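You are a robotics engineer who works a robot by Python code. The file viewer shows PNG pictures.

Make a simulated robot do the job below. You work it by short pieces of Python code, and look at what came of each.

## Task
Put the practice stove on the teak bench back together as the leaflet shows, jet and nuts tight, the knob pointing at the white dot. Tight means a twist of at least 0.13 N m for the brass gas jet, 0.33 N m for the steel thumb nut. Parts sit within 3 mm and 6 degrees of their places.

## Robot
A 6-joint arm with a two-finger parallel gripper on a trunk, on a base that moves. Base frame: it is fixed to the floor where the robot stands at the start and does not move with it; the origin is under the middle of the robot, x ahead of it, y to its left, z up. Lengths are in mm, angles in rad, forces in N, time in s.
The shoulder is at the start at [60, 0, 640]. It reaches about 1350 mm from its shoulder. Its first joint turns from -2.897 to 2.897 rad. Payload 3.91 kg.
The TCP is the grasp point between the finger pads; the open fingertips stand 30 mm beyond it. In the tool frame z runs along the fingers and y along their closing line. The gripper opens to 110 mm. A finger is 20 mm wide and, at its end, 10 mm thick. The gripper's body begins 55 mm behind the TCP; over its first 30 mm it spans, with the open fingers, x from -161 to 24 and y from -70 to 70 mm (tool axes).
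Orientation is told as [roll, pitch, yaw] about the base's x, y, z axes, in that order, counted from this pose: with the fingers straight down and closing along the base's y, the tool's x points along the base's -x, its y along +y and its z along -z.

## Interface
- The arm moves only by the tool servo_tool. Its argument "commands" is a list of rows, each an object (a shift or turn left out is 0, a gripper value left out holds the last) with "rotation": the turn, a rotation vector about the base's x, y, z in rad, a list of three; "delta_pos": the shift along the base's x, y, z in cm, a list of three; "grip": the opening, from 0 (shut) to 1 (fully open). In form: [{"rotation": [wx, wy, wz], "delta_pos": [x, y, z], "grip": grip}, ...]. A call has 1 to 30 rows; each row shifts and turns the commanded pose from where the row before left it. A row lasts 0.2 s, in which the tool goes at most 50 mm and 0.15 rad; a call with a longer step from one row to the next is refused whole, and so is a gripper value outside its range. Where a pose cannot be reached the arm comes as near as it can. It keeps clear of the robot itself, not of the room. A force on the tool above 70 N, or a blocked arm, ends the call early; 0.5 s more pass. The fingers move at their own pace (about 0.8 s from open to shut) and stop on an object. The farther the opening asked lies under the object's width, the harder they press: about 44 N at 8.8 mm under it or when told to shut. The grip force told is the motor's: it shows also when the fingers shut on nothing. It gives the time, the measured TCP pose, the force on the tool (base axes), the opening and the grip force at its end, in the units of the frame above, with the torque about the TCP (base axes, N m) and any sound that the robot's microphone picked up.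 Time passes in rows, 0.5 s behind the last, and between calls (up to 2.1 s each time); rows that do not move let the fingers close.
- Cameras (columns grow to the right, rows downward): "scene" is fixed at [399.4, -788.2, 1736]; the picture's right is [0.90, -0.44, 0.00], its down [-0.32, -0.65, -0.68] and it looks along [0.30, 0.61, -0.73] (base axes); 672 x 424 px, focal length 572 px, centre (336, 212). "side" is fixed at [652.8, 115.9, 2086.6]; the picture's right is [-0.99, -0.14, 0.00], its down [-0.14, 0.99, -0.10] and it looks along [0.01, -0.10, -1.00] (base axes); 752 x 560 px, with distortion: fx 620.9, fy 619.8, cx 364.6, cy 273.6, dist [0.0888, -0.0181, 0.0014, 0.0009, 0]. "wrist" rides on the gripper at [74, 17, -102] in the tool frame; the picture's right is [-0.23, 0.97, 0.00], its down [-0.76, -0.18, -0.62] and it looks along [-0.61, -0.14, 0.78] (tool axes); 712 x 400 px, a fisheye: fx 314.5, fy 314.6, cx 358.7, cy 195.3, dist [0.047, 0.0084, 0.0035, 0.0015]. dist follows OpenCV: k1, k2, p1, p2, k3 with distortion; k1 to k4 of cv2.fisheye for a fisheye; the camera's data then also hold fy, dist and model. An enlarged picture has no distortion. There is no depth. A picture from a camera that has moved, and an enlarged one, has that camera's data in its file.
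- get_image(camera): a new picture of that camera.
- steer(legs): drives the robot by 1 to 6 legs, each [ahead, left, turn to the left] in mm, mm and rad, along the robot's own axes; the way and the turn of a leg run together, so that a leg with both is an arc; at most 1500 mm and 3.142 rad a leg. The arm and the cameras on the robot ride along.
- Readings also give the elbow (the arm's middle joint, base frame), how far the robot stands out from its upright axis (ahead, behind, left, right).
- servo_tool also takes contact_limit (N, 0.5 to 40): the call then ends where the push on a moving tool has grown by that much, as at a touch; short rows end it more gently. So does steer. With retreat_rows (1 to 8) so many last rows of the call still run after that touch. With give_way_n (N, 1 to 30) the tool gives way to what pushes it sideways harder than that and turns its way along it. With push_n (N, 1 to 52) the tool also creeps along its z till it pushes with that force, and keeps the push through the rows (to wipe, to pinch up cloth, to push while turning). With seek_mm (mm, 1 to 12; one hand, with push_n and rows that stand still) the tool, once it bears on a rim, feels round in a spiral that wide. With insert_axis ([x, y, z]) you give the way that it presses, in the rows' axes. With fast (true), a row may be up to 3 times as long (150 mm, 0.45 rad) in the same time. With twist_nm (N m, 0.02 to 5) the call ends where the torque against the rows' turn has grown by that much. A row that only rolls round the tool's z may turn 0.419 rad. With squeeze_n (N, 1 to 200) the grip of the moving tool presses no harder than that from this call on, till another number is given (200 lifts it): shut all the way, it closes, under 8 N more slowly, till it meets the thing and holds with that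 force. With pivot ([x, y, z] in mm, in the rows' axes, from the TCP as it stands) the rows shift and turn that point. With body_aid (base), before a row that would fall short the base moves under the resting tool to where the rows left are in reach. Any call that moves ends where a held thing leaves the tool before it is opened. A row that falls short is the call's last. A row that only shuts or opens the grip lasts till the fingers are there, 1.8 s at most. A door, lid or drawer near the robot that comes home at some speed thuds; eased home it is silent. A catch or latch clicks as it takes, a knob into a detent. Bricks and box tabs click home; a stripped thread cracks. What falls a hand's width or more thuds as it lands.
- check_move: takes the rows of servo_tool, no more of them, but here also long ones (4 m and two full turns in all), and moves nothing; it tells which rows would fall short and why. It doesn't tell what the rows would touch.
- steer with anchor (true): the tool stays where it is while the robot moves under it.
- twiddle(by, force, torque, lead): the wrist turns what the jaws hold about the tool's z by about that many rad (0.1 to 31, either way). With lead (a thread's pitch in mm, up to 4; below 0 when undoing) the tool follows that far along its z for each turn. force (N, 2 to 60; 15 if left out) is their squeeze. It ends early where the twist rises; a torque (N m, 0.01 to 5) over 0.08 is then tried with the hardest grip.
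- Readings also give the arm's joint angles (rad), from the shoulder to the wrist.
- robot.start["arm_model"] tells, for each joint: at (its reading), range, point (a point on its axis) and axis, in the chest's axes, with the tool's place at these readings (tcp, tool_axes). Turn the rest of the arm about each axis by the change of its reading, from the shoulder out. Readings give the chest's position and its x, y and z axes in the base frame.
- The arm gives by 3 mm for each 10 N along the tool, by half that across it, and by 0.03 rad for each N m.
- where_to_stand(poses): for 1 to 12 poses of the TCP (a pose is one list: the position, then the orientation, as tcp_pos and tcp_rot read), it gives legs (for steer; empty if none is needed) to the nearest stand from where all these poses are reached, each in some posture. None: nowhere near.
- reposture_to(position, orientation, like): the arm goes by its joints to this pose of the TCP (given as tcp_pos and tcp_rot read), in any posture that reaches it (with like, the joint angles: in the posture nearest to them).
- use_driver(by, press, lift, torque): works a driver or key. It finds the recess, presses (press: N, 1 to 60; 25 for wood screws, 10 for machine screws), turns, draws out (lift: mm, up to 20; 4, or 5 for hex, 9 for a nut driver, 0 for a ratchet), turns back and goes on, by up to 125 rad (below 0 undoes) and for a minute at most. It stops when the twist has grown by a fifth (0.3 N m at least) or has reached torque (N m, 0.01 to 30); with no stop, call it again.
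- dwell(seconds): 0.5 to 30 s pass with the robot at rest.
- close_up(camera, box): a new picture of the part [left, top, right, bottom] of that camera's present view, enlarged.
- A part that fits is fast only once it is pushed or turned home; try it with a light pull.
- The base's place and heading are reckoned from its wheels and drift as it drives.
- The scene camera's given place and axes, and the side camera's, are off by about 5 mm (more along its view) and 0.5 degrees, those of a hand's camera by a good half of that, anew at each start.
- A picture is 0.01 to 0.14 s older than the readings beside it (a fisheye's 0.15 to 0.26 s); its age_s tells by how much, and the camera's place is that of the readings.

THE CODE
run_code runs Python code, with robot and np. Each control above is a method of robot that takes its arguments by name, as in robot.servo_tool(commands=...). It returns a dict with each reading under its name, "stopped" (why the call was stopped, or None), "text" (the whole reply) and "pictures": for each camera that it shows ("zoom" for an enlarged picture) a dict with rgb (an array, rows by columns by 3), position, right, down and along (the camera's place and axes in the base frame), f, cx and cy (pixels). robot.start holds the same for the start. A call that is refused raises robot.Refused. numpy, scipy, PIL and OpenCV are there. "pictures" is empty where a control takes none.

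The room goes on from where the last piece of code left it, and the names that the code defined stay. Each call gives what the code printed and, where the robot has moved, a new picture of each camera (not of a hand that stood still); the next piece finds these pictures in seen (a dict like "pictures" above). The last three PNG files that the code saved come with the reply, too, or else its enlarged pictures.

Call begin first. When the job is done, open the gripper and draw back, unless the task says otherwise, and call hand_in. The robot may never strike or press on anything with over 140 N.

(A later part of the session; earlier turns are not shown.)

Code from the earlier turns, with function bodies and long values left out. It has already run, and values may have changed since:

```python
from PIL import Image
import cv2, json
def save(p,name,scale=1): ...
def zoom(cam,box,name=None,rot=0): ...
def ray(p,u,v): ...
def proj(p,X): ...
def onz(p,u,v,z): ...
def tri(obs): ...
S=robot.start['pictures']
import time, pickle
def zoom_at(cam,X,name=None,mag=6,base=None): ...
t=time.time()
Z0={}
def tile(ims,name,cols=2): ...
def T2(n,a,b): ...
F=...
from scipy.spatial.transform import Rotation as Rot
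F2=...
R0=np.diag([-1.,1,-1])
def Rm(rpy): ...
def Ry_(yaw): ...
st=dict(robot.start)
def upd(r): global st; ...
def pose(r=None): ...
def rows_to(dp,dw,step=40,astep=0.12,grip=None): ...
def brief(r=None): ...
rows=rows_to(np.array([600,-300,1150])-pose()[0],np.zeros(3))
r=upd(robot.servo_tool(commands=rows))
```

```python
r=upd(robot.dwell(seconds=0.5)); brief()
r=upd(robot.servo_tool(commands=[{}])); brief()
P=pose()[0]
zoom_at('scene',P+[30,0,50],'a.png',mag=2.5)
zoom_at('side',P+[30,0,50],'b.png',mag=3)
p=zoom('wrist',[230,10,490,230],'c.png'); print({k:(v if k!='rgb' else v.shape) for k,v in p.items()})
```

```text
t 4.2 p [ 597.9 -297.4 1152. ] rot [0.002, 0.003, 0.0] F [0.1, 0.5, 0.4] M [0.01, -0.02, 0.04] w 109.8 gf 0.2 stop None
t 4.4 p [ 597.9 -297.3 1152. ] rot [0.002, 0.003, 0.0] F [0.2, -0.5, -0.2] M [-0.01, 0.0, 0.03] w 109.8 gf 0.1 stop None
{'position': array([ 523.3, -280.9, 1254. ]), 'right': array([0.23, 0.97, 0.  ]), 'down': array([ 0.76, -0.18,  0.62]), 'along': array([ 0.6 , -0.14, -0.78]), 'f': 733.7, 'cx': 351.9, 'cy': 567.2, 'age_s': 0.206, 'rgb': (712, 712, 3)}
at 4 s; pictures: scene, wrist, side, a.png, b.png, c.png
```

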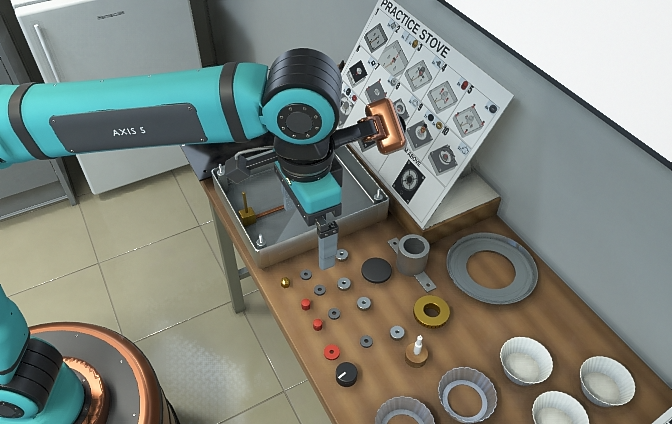

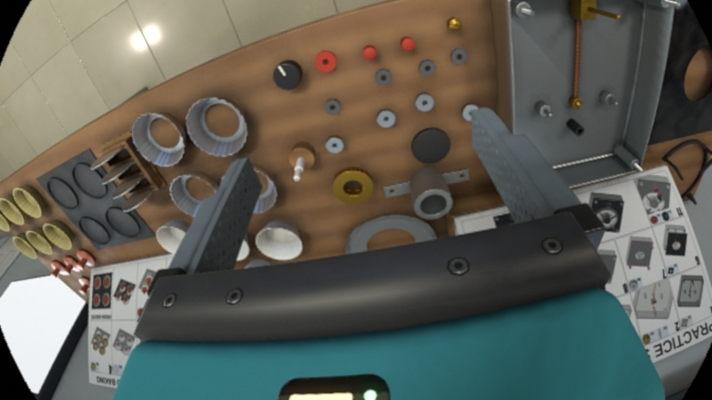

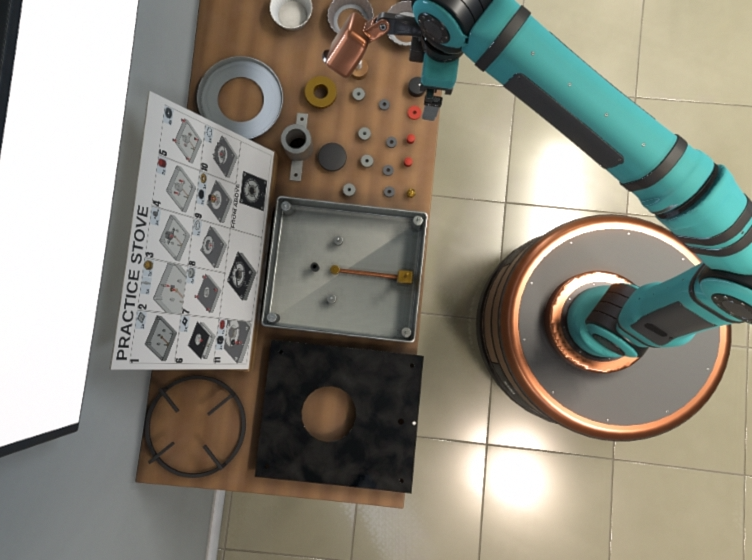

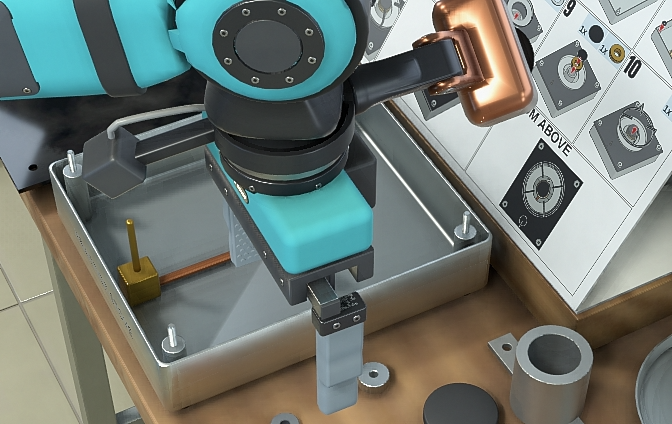

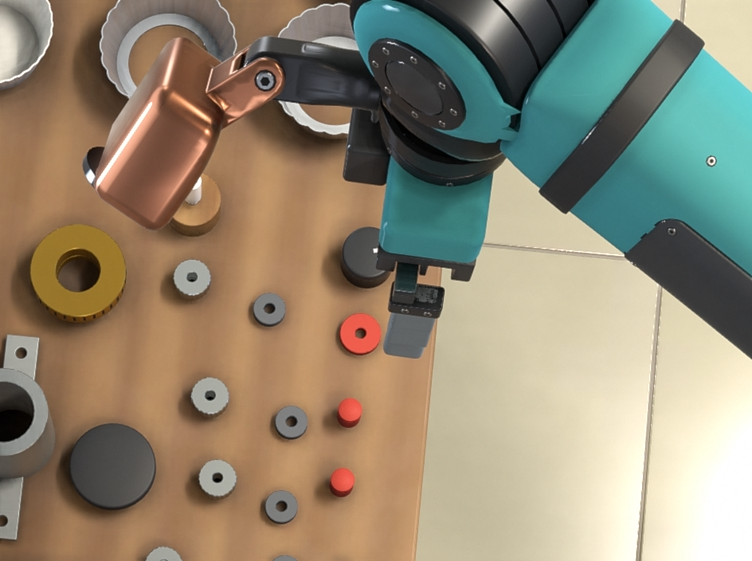

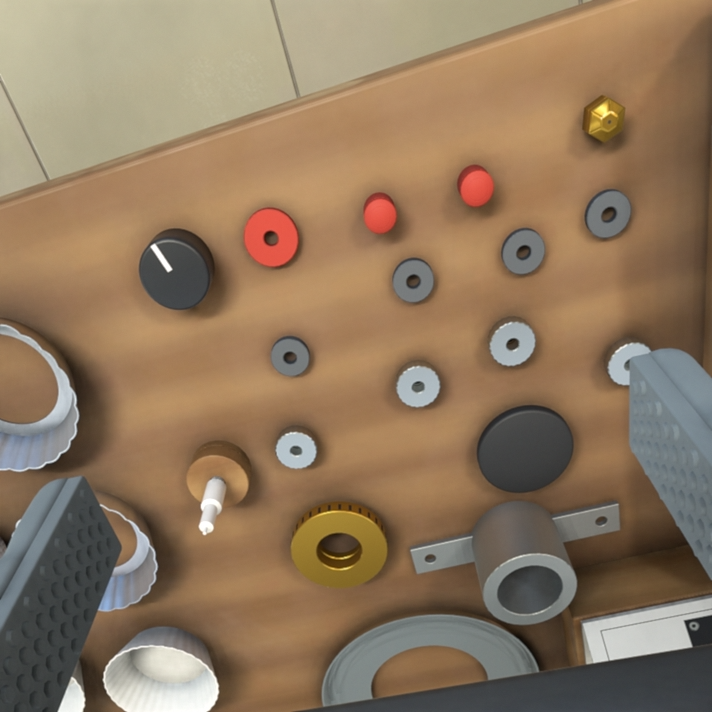

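```python
from scipy import ndimage as ndi, optimize as opt
from PIL import ImageDraw
CORR={'wrist':np.zeros(6),'side':np.zeros(6),'scene':np.zeros(6)}
def camR(p): 
    M=np.stack([p['right'],p['down'],p['along']],1).astype(float); U,_,Vt=np.linalg.svd(M); return U@Vt
def cor(p,c=None):
    c=CORR[p['cam']] if c is None else c
    q=dict(p); R=camR(p); q['position']=np.array(p['position'])+R@c[:3]
    R2=R@Rot.from_rotvec(c[3:]).as_matrix(); q['right'],q['down'],q['along']=R2.T
    return q
for (n,cam),p in Z0.items(): p['cam']=cam
for cam in S: S[cam]['cam']=cam
# nominal hand-eye
P0,Rt0=pose(robot.start); RC_T=Rt0.T@camR(S['wrist']); PC_T=Rt0.T@(S['wrist']['position']-P0); print(PC_T,RC_T)
def wrist_now():
    P,R=pose(); q=dict(S['wrist']); q['position']=P+R@PC_T; q['right'],q['down'],q['along']=(R@RC_T).T; return q
def zat(cam,X,mag=6,name=None):
    base=cor(wrist_now() if cam=='wrist' else S[cam])
    u,v=proj(base,X); H,W=base['rgb'].shape[:2]
    w,h=W/mag/2,H/mag/2
    if cam=='wrist': h=w=min(w,199)
    u=min(max(u,w),W-w); v=min(max(v,h),H-h)
    p=zoom(cam,[int(round(u-w)),int(round(v-h)),int(round(u+w)),int(round(v+h))],name); p['cam']=cam; p['tcp']=pose()
    return p
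def ortho(p,C,half=20,res=0.1):
    n=int(round(half/res)); g=np.arange(-n,n+1)*res
    # image: up = +x, left = +y
    X=np.stack([C[0]-g[:,None]+0*g[None,:],C[1]-g[None,:]+0*g[:,None],np.full((2*n+1,2*n+1),C[2])],-1)
    uv=proj(p,X.reshape(-1,3)).reshape(2*n+1,2*n+1,2).astype(np.float32)-PIXOFF
    return cv2.remap(np.ascontiguousarray(p['rgb']),uv[...,0],uv[...,1],cv2.INTER_CUBIC,borderValue=(0,0,0)),n
PIXOFF=0.5
def findc(p,C,radii,search=4,res=0.1,freer=False,arc=None):
    """p corrected picture; returns centre on plane z=C[2], radii, overlay"""
    half=max(radii)+search+2.5
    im,n=ortho(p,C,half,res); f=im.astype(np.float32)
    f=ndi.gaussian_filter(f,(1.5,1.5,0))
    gy=ndi.sobel(f,0)/8; gx=ndi.sobel(f,1)/8
    gy=np.stack([cv2.Sobel(f[...,k],cv2.CV_32F,0,1)/8 for k in range(3)],-1); gx=np.stack([cv2.Sobel(f[...,k],cv2.CV_32F,1,0)/8 for k in range(3)],-1)
    th=np.linspace(0,2*np.pi,120,endpoint=False) if arc is None else np.linspace(arc[0],arc[1],90)
    cs,sn=-np.sin(th),-np.cos(th)   # th = base azimuth
    def score(cx,cy,rs):
        s=0
        for r in rs:
            x=(cx[...,None]+r/res*cs).astype(np.float32); y=(cy[...,None]+r/res*sn).astype(np.float32)
            x2=x.reshape(-1,len(th)); y2=y.reshape(-1,len(th))
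            a=cv2.remap(gx,x2,y2,cv2.INTER_LINEAR)*cs[None,:,None]+cv2.remap(gy,x2,y2,cv2.INTER_LINEAR)*sn[None,:,None]
            s=s+np.sqrt(np.linalg.norm(a,axis=-1)+0.3).mean(-1).reshape(cx.shape)
        return s
    g=np.arange(-search/res,search/res+1,1.5); cx,cy=np.meshgrid(n+g,n+g)
    s=score(cx,cy,radii); i=np.unravel_index(s.argmax(),s.shape); c=np.array([cx[i],cy[i]])
    x0=np.r_[c,np.array(radii)/res] if freer else c
    fn=lambda v:-float(score(np.array([v[0]]),np.array([v[1]]),v[2:]*res if freer else radii)[0])
    o=opt.minimize(fn,x0,method='Nelder-Mead',options={'initial_simplex':np.vstack([x0,x0+np.eye(len(x0))*1.5]),'xatol':0.05,'fatol':1e-4})
    v=o.x; rs=v[2:]*res if freer else np.array(radii)
    X=np.array([C[0]-(v[1]-n)*res,C[1]-(v[0]-n)*res,C[2]])
    ov=im.copy()
    for r in rs:
        for a in np.linspace(0,2*np.pi,24,endpoint=False): cv2.circle(ov,(int(round(v[0]+r/res*np.cos(a))),int(round(v[1]+r/res*np.sin(a)))),1,(0,255,0),-1)
    cv2.drawMarker(ov,(int(round(v[0])),int(round(v[1]))),(255,0,255),cv2.MARKER_CROSS,10,1)
    return X,rs,ov,-o.fun/len(radii)
PT={k:T2(*v)[0] for k,v in {**F,**F2}.items()}
RAD={'w1':[10.7,3.7],'w2':[10.7,3.7],'w3':[10.7,3.7],'w4':[10.7,3.7],'n1':[12,3.4],'n2':[12,3.4],'n3':[12,3.4],'n4':[12,3.4],'rw':[13.5,3.7],'c1':[8],'c2':[8],'socket':[8,4.2],'wingR':[3.8],'crown':[31,14.5],'cap':[28],'cuptop':[29,20],'knob':[17],'studRb':[9],'studLb':[9],'jetb':[8.5],'postFRb':[9],'postBLb':[9]}
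ims=[]
for k,rad in RAD.items():
    n={**F,**F2}[k][0]
    X,rs,ov,s=findc(cor(Z0[n,'side']),PT[k],rad,freer=True); print(k,X,rs,round(s,2)); ims.append(cv2.resize(ov,(240,240),interpolation=cv2.INTER_AREA))
tile(ims,'a.png',6)
```

```text
[  75.7    16.7  -101.34] [[-0.23 -0.76 -0.61]
 [ 0.97 -0.18 -0.14]
 [-0.   -0.63  0.78]]
w1 [ 642.8  -173.65  859.91] [10.64  3.75] 3.37
w2 [ 651.02 -217.03  859.68] [10.71  3.75] 3.35
w3 [ 652.11 -275.72  858.58] [10.73  3.71] 3.42
w4 [ 677.07 -351.07  858.67] [10.74  3.69] 3.52
n1 [ 722.6  -165.44  866.85] [12.17  3.55] 4.57
n2 [ 695.55 -228.61  866.36] [12.22  3.44] 4.47
n3 [ 708.06 -283.45  866.61] [12.33  3.49] 4.33
n4 [ 731.26 -362.76  865.97] [12.28  3.52] 4.43
rw [ 614.05 -342.64  858.06] [13.76  3.71] 3.65
c1 [ 613.2  -238.22  868.45] [7.81] 3.04
c2 [ 614.34 -286.07  868.56] [7.8] 2.97
socket [766.59   0.06 894.4 ] [7.94 4.31] 3.86
wingR [ 838.35 -297.93  858.29] [3.9] 5.93
crown [ 807.07 -354.8   871.58] [31.73 15.04] 3.39
cap [ 765.84 -227.84  866.5 ] [28.38] 2.76
cuptop [ 836.05 -239.95  911.55] [28.79 19.97] 4.98
knob [ 616.37 -394.07  872.05] [17.37] 2.93
studRb [729.42 -59.06 883.17] [8.84] 4.16
studLb [726.38  56.73 884.34] [8.8] 4.34
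jetb [728.21  -1.2  880.28] [8.48] 4.05
postFRb [ 582.23 -111.61  919.73] [8.81] 5.51
postBLb [829.68 108.2  920.55] [8.82] 4.97
at 4 s; pictures: a.png
```

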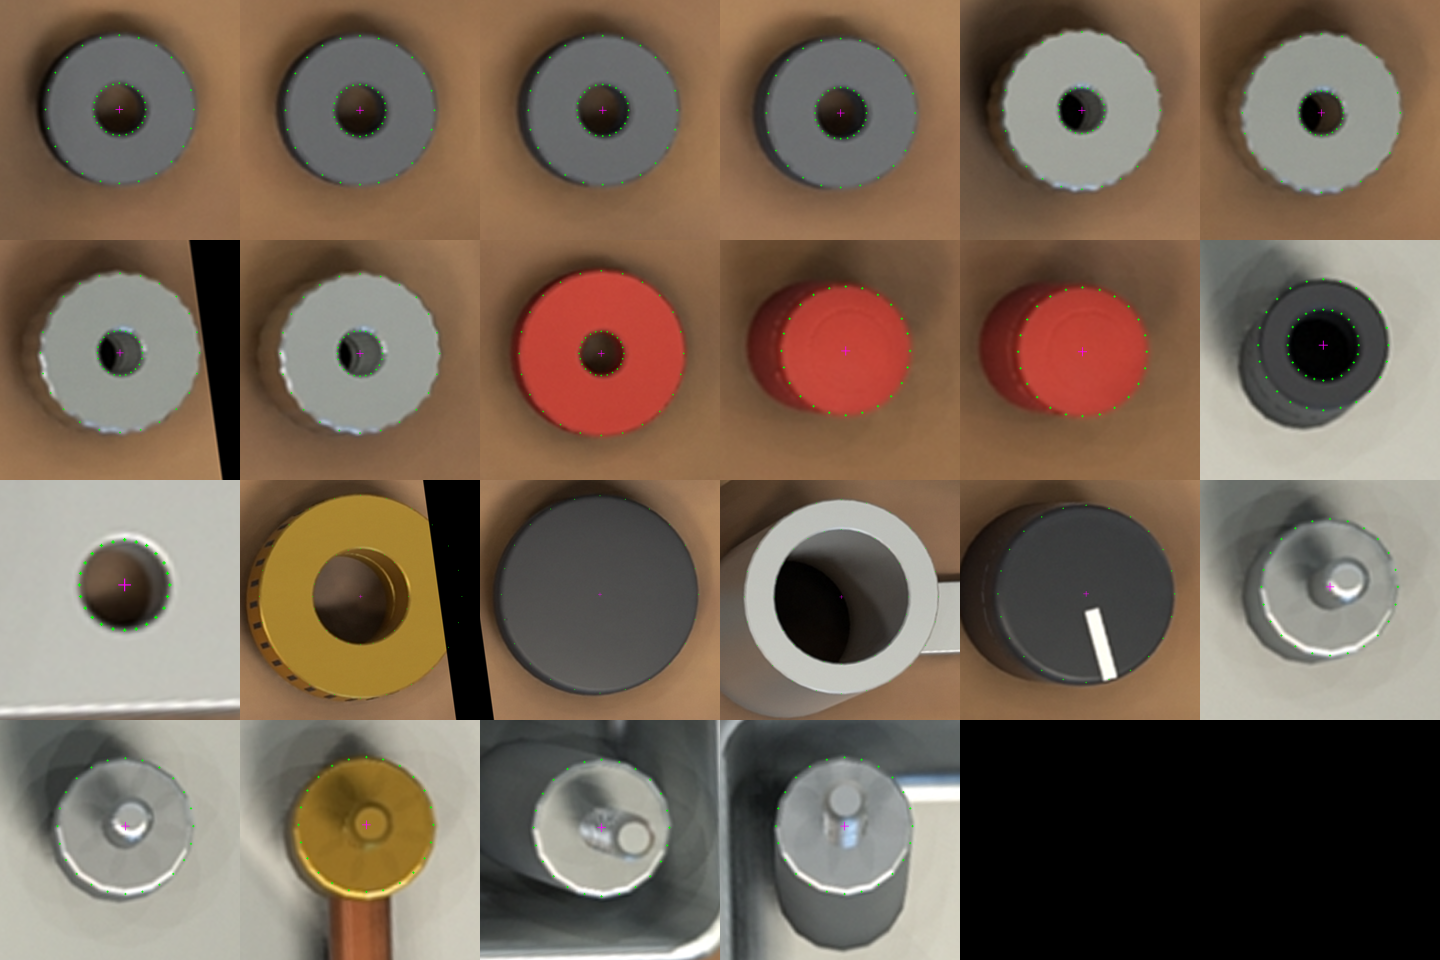

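```python
CMD={'p':np.array([600,-300,1150.]),'R':pose()[1]}
def servo(rows,**kw):
    r=upd(robot.servo_tool(commands=rows,**kw))
    if r['stopped']: print('STOPPED:',r['stopped'])
    return r
def yaw_now(): return st['tcp_rot'][2]
YAW=0.0
def unwrapped_yaw():
    j=st['joint angles']; y=st['tcp_rot'][2]; a=-(j[0]+j[6]); return y+2*np.pi*np.round((a-y)/(2*np.pi))
def goto(P,yaw=None,tilt=(0,0),step=40,astep=0.14,grip=None,settle=2,**kw):
    p,R=pose(); y0=unwrapped_yaw(); yaw=y0 if yaw is None else yaw
    Rt=Rot.from_rotvec([tilt[0],tilt[1],0]).as_matrix()@Ry_(yaw)
    dp=np.array(P,float)-p
    # tilt now
    T0=Rot.from_matrix(R@Ry_(y0).T).as_rotvec(); T1=np.array([tilt[0],tilt[1],0.])
    n=int(max(1,np.ceil(np.linalg.norm(dp)/step),np.ceil((abs(yaw-y0)+np.linalg.norm(T1-T0))/astep)))
    rows=[];Rp=R
    for i in range(1,n+1):
        s=i/n; Ri=Rot.from_rotvec(T0+(T1-T0)*s).as_matrix()@Ry_(y0+(yaw-y0)*s)
        row={'delta_pos':[float(x) for x in dp/n/10],'rotation':[float(x) for x in Rot.from_matrix(Ri@Rp.T).as_rotvec()]}
        if grip is not None: row['grip']=float(grip)
        rows.append(row); Rp=Ri
    rows+=[{} for _ in range(settle)]
    while rows:
        r=servo(rows[:30],**kw); rows=rows[30:]
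        if r['stopped']: break
    return r
CAL=[]
def calshot(keys):
    for k in keys:
        uv=proj(cor(wrist_now()),PT[k])
        if 40<uv[0]<670 and 25<uv[1]<300: 
            p=zat('wrist',PT[k],mag=6); CAL.append((len(POSES),k,p))
    POSES.append(dict(st))
POSES=[]
goto([670,-270,1010],0); brief(); 
for i in range(3):
    r=upd(robot.dwell(seconds=0.5)); p=robot.get_image(camera='wrist')['pictures']['wrist']; P,R=pose(); print(P,st['tcp_rot'],R.T@(p['position']-P),p['position'])
calshot(['w1','w3','w4','rw','n1','n4','wingR'])
```

```text
t 6.0 p [ 669.4 -271.3 1009.7] rot [0.0, 0.0, 0.001] F [0.6, 0.8, -0.6] M [0.0, 0.0, -0.02] w 109.8 gf 0.1 stop None
[ 669.6 -269.8 1009.6] [0.0, -0.002, 0.001] [  72.88   16.27 -101.95] [ 596.5 -253.6 1111.4]
[ 669.6 -269.8 1009.7] [0.0, -0.002, 0.001] [  72.88   16.27 -101.85] [ 596.5 -253.6 1111.4]
[ 669.6 -269.8 1009.7] [0.0, -0.002, 0.001] [  72.88   16.27 -101.95] [ 596.5 -253.6 1111.5]
at 7 s; pictures: scene, wrist, side, 062_zoom.png, 063_zoom.png, 064_zoom.png
```

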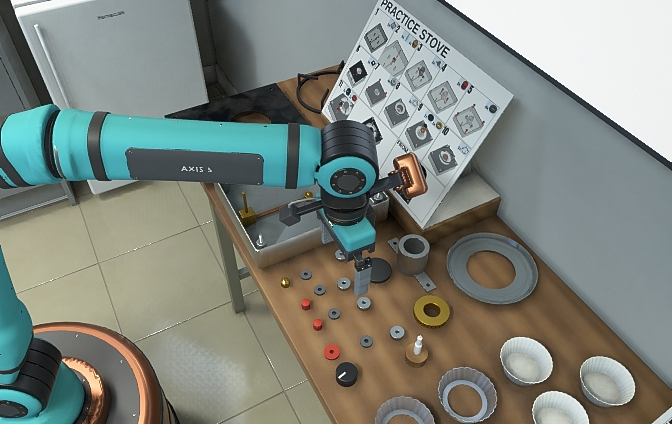

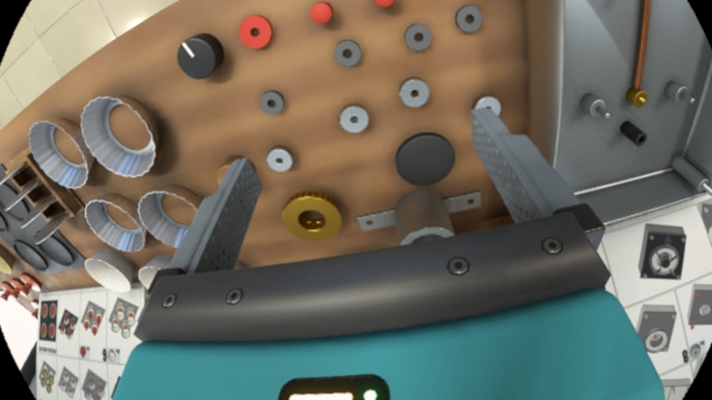

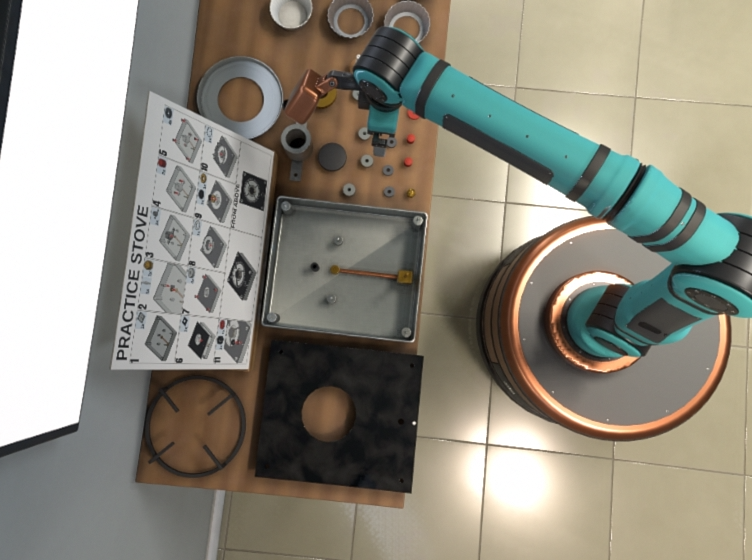

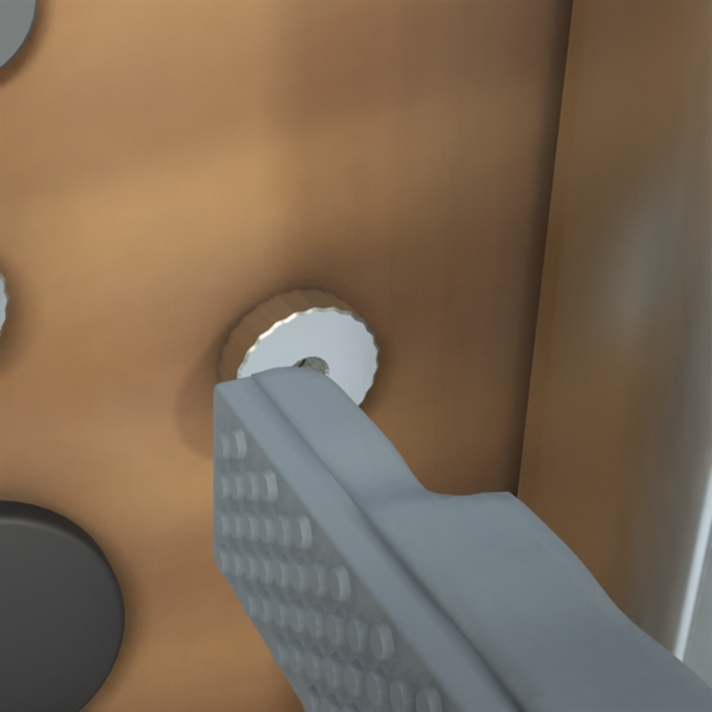

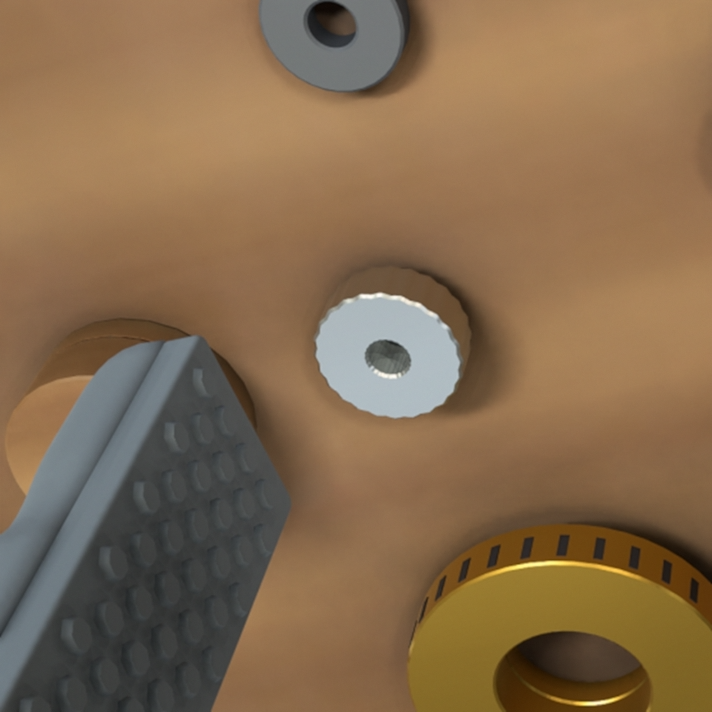

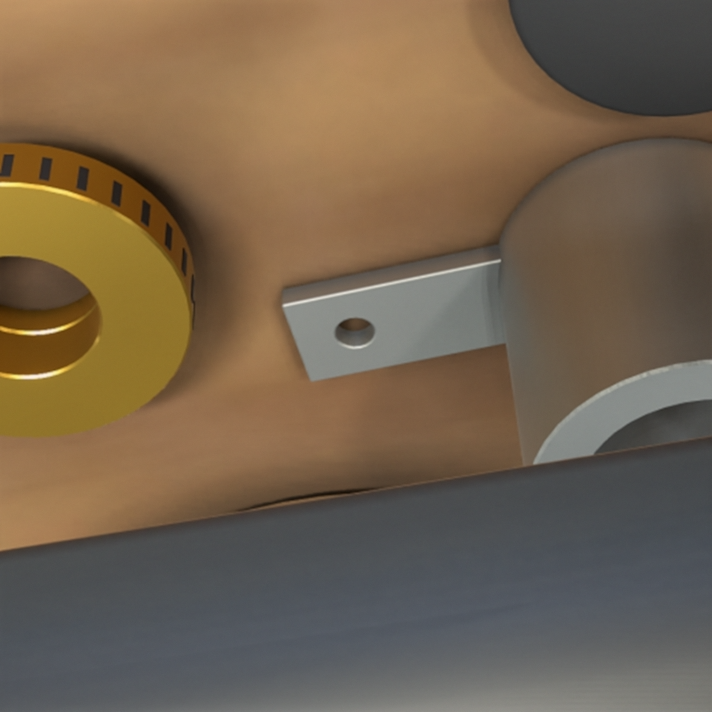

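```python
KEYS=['w1','w2','w3','w4','rw','n1','n2','n3','n4','wingR','socket','cuptop','crown','studRb','studLb','postFRb','postBLb']
def calshot(keys=KEYS,maxn=7):
    c=cor(wrist_now()); cand=[]
    for k in keys:
        uv=proj(c,PT[k])
        free=(255<uv[0]<465 and 30<uv[1]<215) or (60<uv[0]<660 and 30<uv[1]<(140 if uv[0]<300 else 95)) or (540<uv[0]<660 and 30<uv[1]<150)
        if free and np.linalg.norm(PT[k]-c['position'])<420: cand.append(k)
    rng=np.random.default_rng(len(POSES)); rng.shuffle(cand)
    for k in cand[:maxn]:
        CAL.append((len(POSES),k,zat('wrist',PT[k],mag=6)))
    POSES.append(dict(st)); return cand[:maxn]
t=time.time()
for P,yaw,tl in [([640,-270,990],0,(0,0)),([670,-290,1000],0.9,(0,0)),([680,-290,1000],1.7,(0,0)),([700,-250,1020],2.3,(0,0)),([660,-250,1000],-0.8,(0,0)),([670,-250,1000],-1.6,(0,0)),([700,-260,1010],-2.4,(0,0)),([700,-270,1010],-3.1,(0,0))]:
    goto(P,yaw,tl); upd(robot.dwell(seconds=0.6)); ks=calshot(); p=CAL[-1][2]; Pp,R=pose(); print(Pp,st['tcp_rot'],R.T@(p['position']-Pp),ks)
print(time.time()-t)
Image.new('RGB',(8,8)).save('x.png')
```

```text
[ 640.9 -271.8  990.5] [0.0, -0.002, 0.001] [  75.38   18.68 -102.45] ['n4', 'w1', 'w2', 'rw', 'w3', 'n2', 'studRb']
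[ 669.2 -289.4 1000.7] [0.0, 0.0, 0.897] [  73.73   17.65 -102.  ] ['n3', 'n4', 'w4', 'n1', 'n2', 'w2', 'w3']
[ 680.6 -289.9  999. ] [0.002, -0.003, 1.697] [  73.9    17.58 -102.19] ['wingR', 'crown', 'w3', 'w2', 'n2', 'n3', 'n1']
[ 698.9 -249.9 1021.1] [-0.009, 0.006, 2.306] [  74.48   19.39 -100.43] ['w2', 'w3', 'w1', 'n2', 'n1', 'rw', 'n3']
[ 660.8 -249.   998.5] [0.004, 0.002, -0.802] [  73.31   16.03 -102.79] ['w3', 'n1', 'w4', 'rw', 'n4', 'n2', 'n3']
[ 668.4 -250.3  999.9] [-0.001, 0.002, -1.598] [  72.93   17.92 -103.97] ['w4', 'n4', 'rw', 'cuptop', 'w2', 'n3', 'n2']
[ 703.1 -260.2 1011.5] [0.001, -0.002, -2.402] [  71.2    16.65 -101.13] ['w1', 'n3', 'crown', 'w3', 'rw', 'n2', 'w2']
[ 698.3 -270.3 1010. ] [-0.001, -0.004, -3.101] [  72.08   16.45 -101.91] ['w1', 'n2', 'w4', 'n1', 'studRb', 'n3', 'w2']
67.99449944496155
at 29 s; pictures: scene, wrist, side, x.png
```

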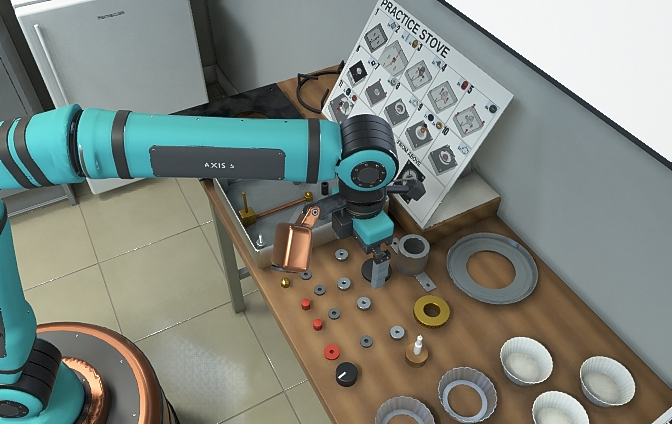

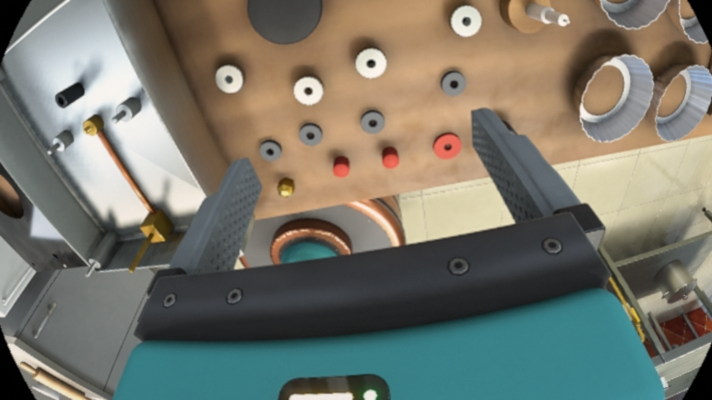

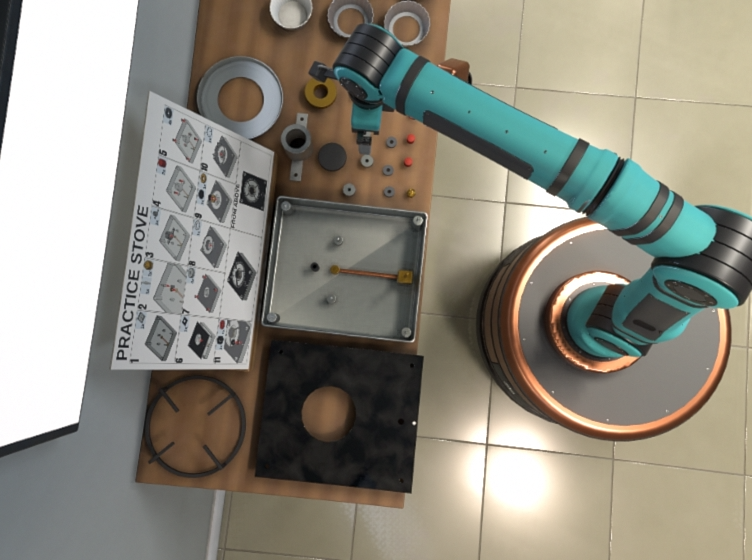

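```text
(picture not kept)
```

```python
for P,yaw,tl in [([700,-270,1030],-2.6,(0.3,0)),([700,-270,1030],-1.6,(-0.3,0.1)),([660,-270,1030],-1.0,(0,0.35)),([660,-270,1030],-0.3,(0,-0.3)),([690,-40,1040],0,(0,0)),([700,0,1040],-1.5,(0,0)),([700,0,1040],-3.0,(0,0)),([700,0,1040],1.5,(0,0))]:
    goto(P,yaw,tl); upd(robot.dwell(seconds=0.6)); ks=calshot(); p=CAL[-1][2]; Pp,R=pose(); print(Pp,st['tcp_rot'],R.T@(p['position']-Pp),ks)
RAD.update({'w1':[10.7,3.73],'w2':[10.7,3.73],'w3':[10.7,3.73],'w4':[10.7,3.73],'rw':[13.75,3.72],'socket':[7.94,4.3],'wingR':[3.9],'crown':[31.7,15.05],'cuptop':[28.8,20.0],'studRb':[8.82],'studLb':[8.82],'postFRb':[8.82],'postBLb':[8.82],'jetb':[8.5]})
for k in ['n1','n2','n3','n4']: RAD[k]=[12.25,3.5]
def detect(search=8):
    OBS=[];ims=[]
    for i,k,p in CAL+[(-1,k,Z0[{**F,**F2}[k][0],cam]) for k in KEYS for cam in ('side','scene')]:
        c=cor(p); X,rs,ov,s=findc(c,PT[k],RAD[k],search=search,res=0.15)
        OBS.append((i,k,p,proj(c,X),s)); ov=cv2.resize(ov,(120,120),interpolation=cv2.INTER_AREA); cv2.putText(ov,str(len(ims)),(0,12),0,0.45,(255,255,0)); ims.append(ov)
    return OBS,ims
OBS,ims=detect(); tile(ims,'a.png',13)
```

```text
[ 698.9 -269.5 1029.7] [-0.256, 0.153, -2.618] [  73.41   18.72 -101.55] ['rw', 'n3', 'w3', 'n2', 'w1', 'w2']
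[ 700.4 -269.3 1028.7] [-0.1, -0.3, -1.585] [  73.53   17.75 -103.33] ['n4', 'rw', 'crown', 'w4', 'w3']
[ 661.1 -269.8 1032. ] [-0.296, 0.189, -1.034] [  72.46   16.54 -100.61] ['rw', 'w3', 'n2', 'n3', 'w4', 'w2', 'n4']
[ 661.1 -270.6 1029.4] [0.093, -0.286, -0.313] [  75.48   17.47 -102.84] ['n2', 'cuptop', 'n4', 'n3', 'crown', 'wingR', 'w4']
[ 689.9  -40.8 1038.9] [-0.004, -0.007, 0.006] [  74.28   17.64 -102.69] ['w1', 'studLb', 'n1', 'w3', 'socket', 'studRb', 'w2']
[ 699.     2.1 1039.8] [0.002, 0.001, -1.501] [  71.75   16.34 -102.  ] ['studRb', 'n1', 'socket']
[ 699.    -1.  1041.2] [0.007, -0.001, -3.004] [  73.11   17.31 -101.35] ['n2', 'n1', 'n3', 'w2', 'studLb', 'studRb', 'w3']
[ 700.5   -0.7 1040.3] [-0.005, 0.004, 1.504] [  74.5    19.29 -102.4 ] ['studLb', 'socket']
at 60 s; pictures: scene, wrist, side, a.png
```

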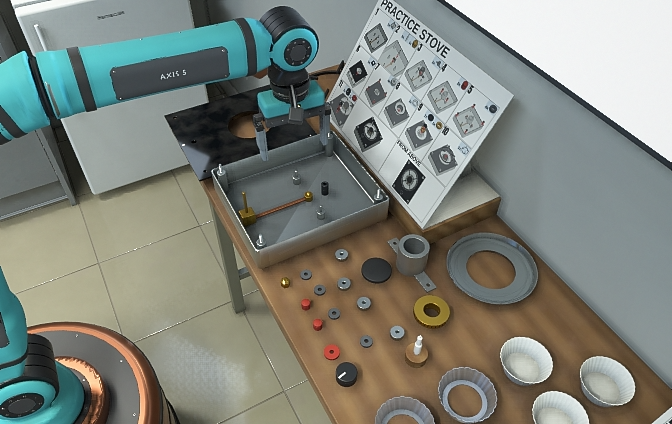

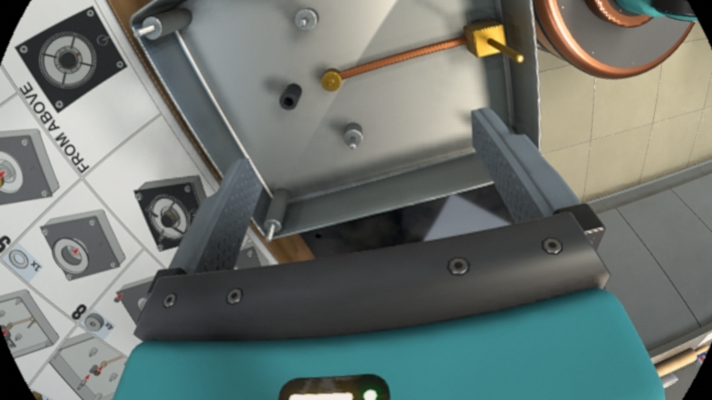

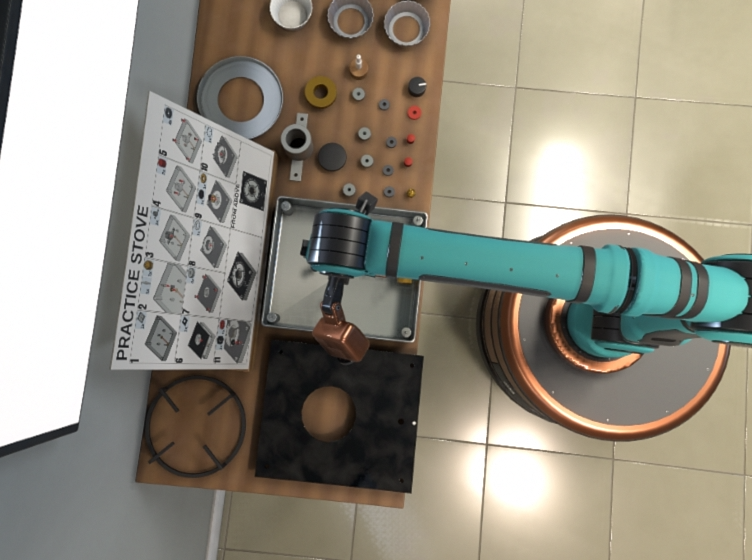

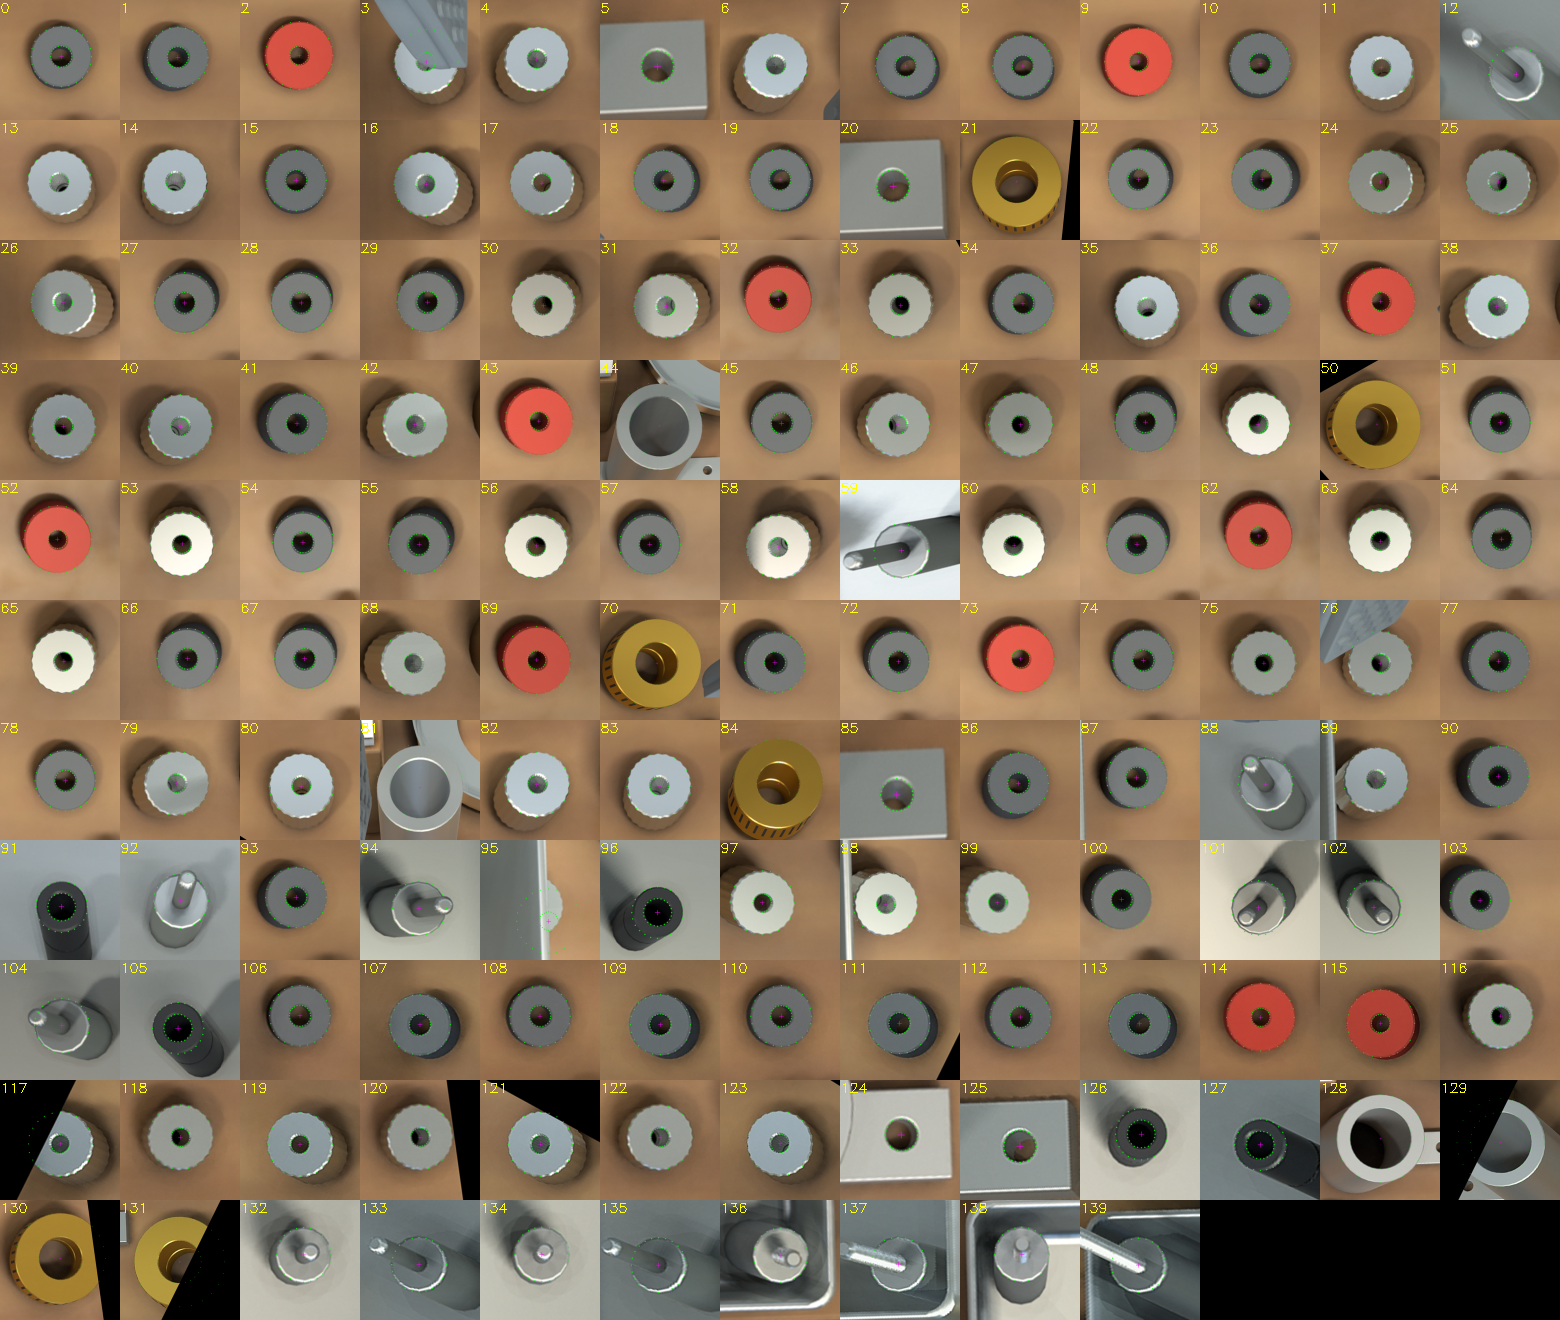

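```python
bad={3,95,129,131}
O=[o for j,o in enumerate(OBS) if j not in bad]
cams=['wrist','side','scene']
def unpack(x): return {c:x[6*i:6*i+6]*np.array([1,1,1,.001,.001,.001]) for i,c in enumerate(cams)},{k:x[18+3*i:21+3*i] for i,k in enumerate(KEYS)}
def resid(x,raw=False):
    C,Pn=unpack(x); out=[]
    for i,k,p,uv,s in O:
        c=cor(p,C[p['cam']]); d=np.linalg.norm(Pn[k]-c['position'])
        ct=np.dot(Pn[k]-c['position'],c['along'])
        out.append((proj(c,Pn[k])-uv)*ct/p['f'])
    out=np.array(out)
    if raw: return out
    return np.r_[out.ravel()/0.2,x[:18]/np.array([3,3,3,5,5,5]+[6,6,8,9,9,9]*2)]
x0=np.r_[np.zeros(18),np.concatenate([PT[k] for k in KEYS])]
sol=opt.least_squares(resid,x0,loss='soft_l1'); C,Pn=unpack(sol.x); rr=resid(sol.x,True)
print({c:sol.x[6*i:6*i+6] for i,c in enumerate(cams)})
for k in KEYS: print(k,Pn[k],Pn[k]-PT[k])
idx=np.array([o[0] for o in O])
for i in sorted(set(idx)): print(i,rr[idx==i].mean(0),rr[idx==i].std(0))
```

```text
{'wrist': array([-2.06, -2.82,  0.01, -0.13,  7.05,  6.11]), 'side': array([ 5.75,  0.79,  0.66, -1.31, -2.08, -4.38]), 'scene': array([-7.62,  3.26,  2.21, -0.65,  6.62, -6.52])}
w1 [ 640.04 -173.51  852.4 ] [-1.25  0.22 -7.51]
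w2 [ 648.5  -216.83  852.5 ] [-1.12  0.24 -7.18]
w3 [ 649.85 -275.45  852.38] [-0.86 -0.13 -6.2 ]
w4 [ 675.19 -350.88  852.63] [-0.88  0.09 -6.04]
rw [ 611.79 -343.19  850.96] [-1.14 -0.79 -7.1 ]
n1 [ 720.3  -164.66  859.92] [-0.84  0.51 -6.93]
n2 [ 693.34 -228.13  859.46] [-1.16  0.29 -6.9 ]
n3 [ 706.08 -283.27  859.55] [-0.89  0.2  -7.06]
n4 [ 729.75 -362.61  859.52] [-0.51  0.17 -6.46]
wingR [ 837.16 -296.92  852.12] [ 0.08  0.63 -6.17]
socket [763.57   1.34 887.26] [-1.19  0.88 -7.14]
cuptop [ 834.27 -238.46  906.8 ] [-0.84  1.05 -4.76]
crown [ 805.87 -354.21  865.86] [-0.13  0.39 -5.72]
studRb [726.29 -57.43 877.94] [-1.47  0.35 -5.23]
studLb [723.13  58.42 877.08] [-1.42  1.03 -7.26]
postFRb [ 578.77 -111.25  913.13] [-1.9   0.12 -6.6 ]
postBLb [826.55 110.68 913.53] [-1.29  1.92 -7.02]
-1 [ 0.   -0.02] [0.09 0.17]
0 [-0.45 -0.85] [0.28 0.29]
1 [-0.17  0.87] [0.23 0.11]
2 [-0.02 -0.  ] [0.07 0.13]
3 [ 0.33 -0.14] [0.17 0.25]
4 [-1.72  1.02] [0.11 0.2 ]
5 [ 0.95 -0.2 ] [0.11 0.14]
6 [-0.15  0.05] [0.23 0.25]
7 [-0.18 -0.08] [0.23 0.09]
8 [ 1.07 -0.78] [0.44 0.23]
9 [-0.37  1.19] [0.15 0.05]
10 [0.  0.2] [0.16 0.15]
11 [ 0.45 -0.08] [0.07 0.15]
12 [-0.58  0.25] [0.26 0.19]
13 [ 0.01 -0.59] [0.11 0.14]
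14 [ 0.58 -0.01] [0.24 0.03]
15 [ 0.2  -0.01] [0.2 0.2]
16 [-0.09  0.91] [0.02 0.05]
at 60 s; pictures: none, as the robot has not moved
```

```python
NS=len(POSES)
campose={}
for i,k,p in CAL: campose[i]=p
TCPs=[pose(s) for s in POSES]
# nominal mount: average
RCs=Rot.from_matrix([TCPs[i][1].T@camR(campose[i]) for i in range(NS)]); RC_N=RCs.mean().as_matrix()
PC_N=np.mean([TCPs[i][1].T@(campose[i]['position']-TCPs[i][0]) for i in range(NS)],0); print(PC_N,(RCs*RCs.mean().inv()).as_rotvec().std(0)*1000)
nK=len(KEYS); o0=18+3*nK
def setpose(p,pos,R):
    q=dict(p); q['position']=pos; q['right'],q['down'],q['along']=R.T; return q
def model(x):
    C,Pn=unpack(x); PC=PC_N+RC_N@C['wrist'][:3]; RC=RC_N@Rot.from_rotvec(C['wrist'][3:]).as_matrix()
    T=[]
    for i in range(NS):
        d=x[o0+6*i:o0+6*i+6]; T.append((TCPs[i][0]+d[:3],Rot.from_rotvec(d[3:]/1000).as_matrix()@TCPs[i][1]))
    return C,Pn,PC,RC,T
def resid2(x,raw=False):
    C,Pn,PC,RC,T=model(x); out=[]
    for i,k,p,uv,s in O:
        c=cor(p,C[p['cam']]) if i<0 else setpose(p,T[i][0]+T[i][1]@PC,T[i][1]@RC)
        ct=np.dot(Pn[k]-c['position'],c['along']); out.append((proj(c,Pn[k])-uv)*ct/p['f'])
    out=np.array(out); d=x[o0:].reshape(-1,6)
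    e=np.array([np.r_[T[i][0]+T[i][1]@PC_N-campose[i]['position'],1000*Rot.from_matrix(T[i][1]@RC_N@camR(campose[i]).T).as_rotvec()] for i in range(NS)])
    if raw: return out,d,e
    return np.r_[out.ravel()/0.08,(d/np.array([.8]*3+[3]*3)).ravel(),(e/np.array([.8]*3+[3]*3)).ravel(),x[:18]/np.array([3,3,3,5,5,5]+[6,6,8,9,9,9]*2)]
sol2=opt.least_squares(resid2,np.r_[sol.x,np.zeros(6*NS)],loss='soft_l1',max_nfev=25)
out,d,e=resid2(sol2.x,True); C,Pn,PC,RC,T=model(sol2.x)
print('pix',out.std(0)); print('tcp err',d.std(0)); print('cam err',e.std(0)); print(np.c_[d,e])
print({c:sol2.x[6*i:6*i+6] for i,c in enumerate(cams)},PC)
for k in KEYS: print(k,Pn[k])
```

```text
[  73.43   17.51 -102.09] [1.28 1.2  1.35]
pix [0.05 0.04]
tcp err [0.71 0.54 0.45 1.03 1.01 1.62]
cam err [0.53 0.67 0.57 1.08 0.9  0.73]
[[-0.25 -1.39 -0.01 -0.92  0.97 -1.57 -0.68  0.05  0.2  -0.05  1.01  0.27]
 [-0.84  0.45 -0.08 -1.5   0.97 -1.51  1.23 -0.45 -0.39  1.1  -0.15 -0.39]
 [-0.17  0.34 -0.29  0.21  1.58  0.76  0.32  0.41 -0.11 -1.14  0.05  0.27]
 [-0.3   0.22 -0.24  0.74 -0.4   2.1  -0.17  0.59 -0.39 -1.57 -0.47  0.48]
 [ 0.43  0.22 -0.7  -0.23  0.48  1.3   1.24  2.32  0.97 -1.91 -0.58  0.4 ]
 [-0.34 -0.56  0.95 -0.67 -1.84  0.85  0.39  0.6   0.15  0.74 -0.93  1.29]
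 [ 0.64 -0.78  0.56 -0.43  0.18 -1.21  0.35 -0.23 -1.35 -0.73  1.58 -0.25]
 [-1.87 -0.43 -0.61  1.69  1.67  0.19  0.52  0.29  0.31  0.74  1.19 -0.77]
 [-0.58  0.15 -0.01 -1.53 -0.04  0.95  0.82 -0.62  0.2  -2.36 -0.21 -0.31]
 [ 0.17 -0.31 -0.17  0.02 -0.    1.09 -0.42  0.61  0.65 -0.18  1.59  0.16]
 [ 0.66  0.22  0.33  0.68 -0.35  0.64  0.19 -0.26 -0.72 -1.68  1.72  0.36]
 [-0.65 -0.8  -0.86  0.63 -1.51 -0.1  -0.01  0.46  0.5   0.33 -0.16  0.05]
 [-1.48  0.23 -0.22  0.08 -1.35  1.58  0.45 -0.49 -0.47  0.05 -0.4  -0.71]
 [-1.2   0.16  0.24  2.1  -0.48 -2.19 -0.36 -0.02 -0.35  0.87 -0.27  0.17]
 [-0.66 -1.2   0.4  -0.12  0.18 -4.57  0.75  0.52  0.49  0.28 -1.4  -2.08]
 [ 0.3   0.   -0.21  1.89 -1.34 -0.12  0.51 -0.35  0.62  0.61  0.04 -0.78]
 [-1.   -0.39  0.33 -0.12 -0.69  0.51  0.81  0.55  0.02  0.85 -0.25  0.59]]
{'wrist': array([-1.34, -2.1 , -1.03, -0.62,  5.08,  4.8 ]), 'side': array([ 4.18,  0.31, -0.09, -1.6 , -1.16, -3.54]), 'scene': array([-5.45,  0.81,  2.5 , -1.95,  5.01, -4.13])} [  75.96   16.72 -101.59]
w1 [ 640.29 -173.3   854.06]
w2 [ 648.7  -216.7   854.04]
w3 [ 649.96 -275.18  853.95]
w4 [ 675.35 -350.72  853.92]
rw [ 612.13 -342.59  852.92]
n1 [ 720.53 -164.48  861.02]
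n2 [ 693.56 -228.    860.9 ]
n3 [ 706.26 -283.07  860.91]
n4 [ 729.83 -362.35  860.96]
wingR [ 837.02 -296.88  853.27]
socket [764.08   1.61 888.01]
cuptop [ 834.52 -238.9   906.82]
crown [ 805.8  -354.05  867.03]
studRb [726.87 -57.57 878.4 ]
studLb [723.55  58.5  878.37]
postFRb [ 579.27 -111.03  914.78]
postBLb [827.08 110.54 914.41]
at 60 s; pictures: none, as the robot has not moved
```

```python
CORR['side']=C['side'];CORR['scene']=C['scene']
PC_W,RC_W=PC.copy(),RC.copy()
CORR['wrist']=C['wrist']
PC_T,RC_T=PC_N,RC_N
def T2(n,a,b): 
    X,e=tri([(cor(Z0[n,'side']),*a),(cor(Z0[n,'scene']),b[0]-752,b[1])]); return X,round(e[0],2)
for k,v in {**F,**F2}.items():
    X,e=T2(*v); print(k,X,e); PT[k]=X
for k in KEYS: PT[k]=Pn[k].copy()
for n,f in zip('FGI','abc'): tile([Z0[n,'side']['rgb'],Z0[n,'scene']['rgb']],f+'.png')
```

```text
studR [726.63 -57.45 893.74] 0.09
studL [723.44  58.26 893.89] 0.27
jetstud [725.12   0.42 882.68] 0.0
socket [763.83   1.57 888.71] 0.12
postFR [ 579.45 -111.15  935.65] 0.02
spindle [587.18  -4.07 945.36] 0.16
postBL [827.12 110.25 935.41] 0.13
studRb [726.78 -56.98 877.76] 0.29
studLb [723.44  58.6  878.22] 0.45
jetb [725.24   0.54 874.5 ] 0.06
postFRb [ 579.18 -111.18  914.88] 0.06
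postBLb [827.02 110.54 914.31] 0.04
plateBR [804.85 173.64 875.5 ] 0.05
jet [ 596.62 -175.71  866.19] 0.01
w1 [ 640.27 -173.45  855.  ] 0.16
w2 [ 648.7  -216.83  854.96] 0.1
w3 [ 649.89 -275.16  854.1 ] 0.06
n1 [ 720.34 -164.65  861.9 ] 0.13
n2 [ 693.7  -228.08  861.71] 0.14
n3 [ 706.31 -283.17  862.17] 0.11
c1 [ 611.05 -237.42  863.9 ] 0.16
c2 [ 612.42 -285.68  864.22] 0.05
w4 [ 675.45 -350.82  854.43] 0.09
n4 [ 729.81 -362.5   861.77] 0.01
rw [ 612.13 -342.4   853.85] 0.03
knob [ 614.41 -392.84  868.09] 0.13
wingR [ 836.93 -296.95  853.76] 0.08
cuptop [ 834.63 -238.79  907.21] 0.17
cap [ 763.64 -227.31  861.81] 0.14
crown [ 805.77 -354.14  867.34] 0.13
at 60 s; pictures: a.png, b.png, c.png
```

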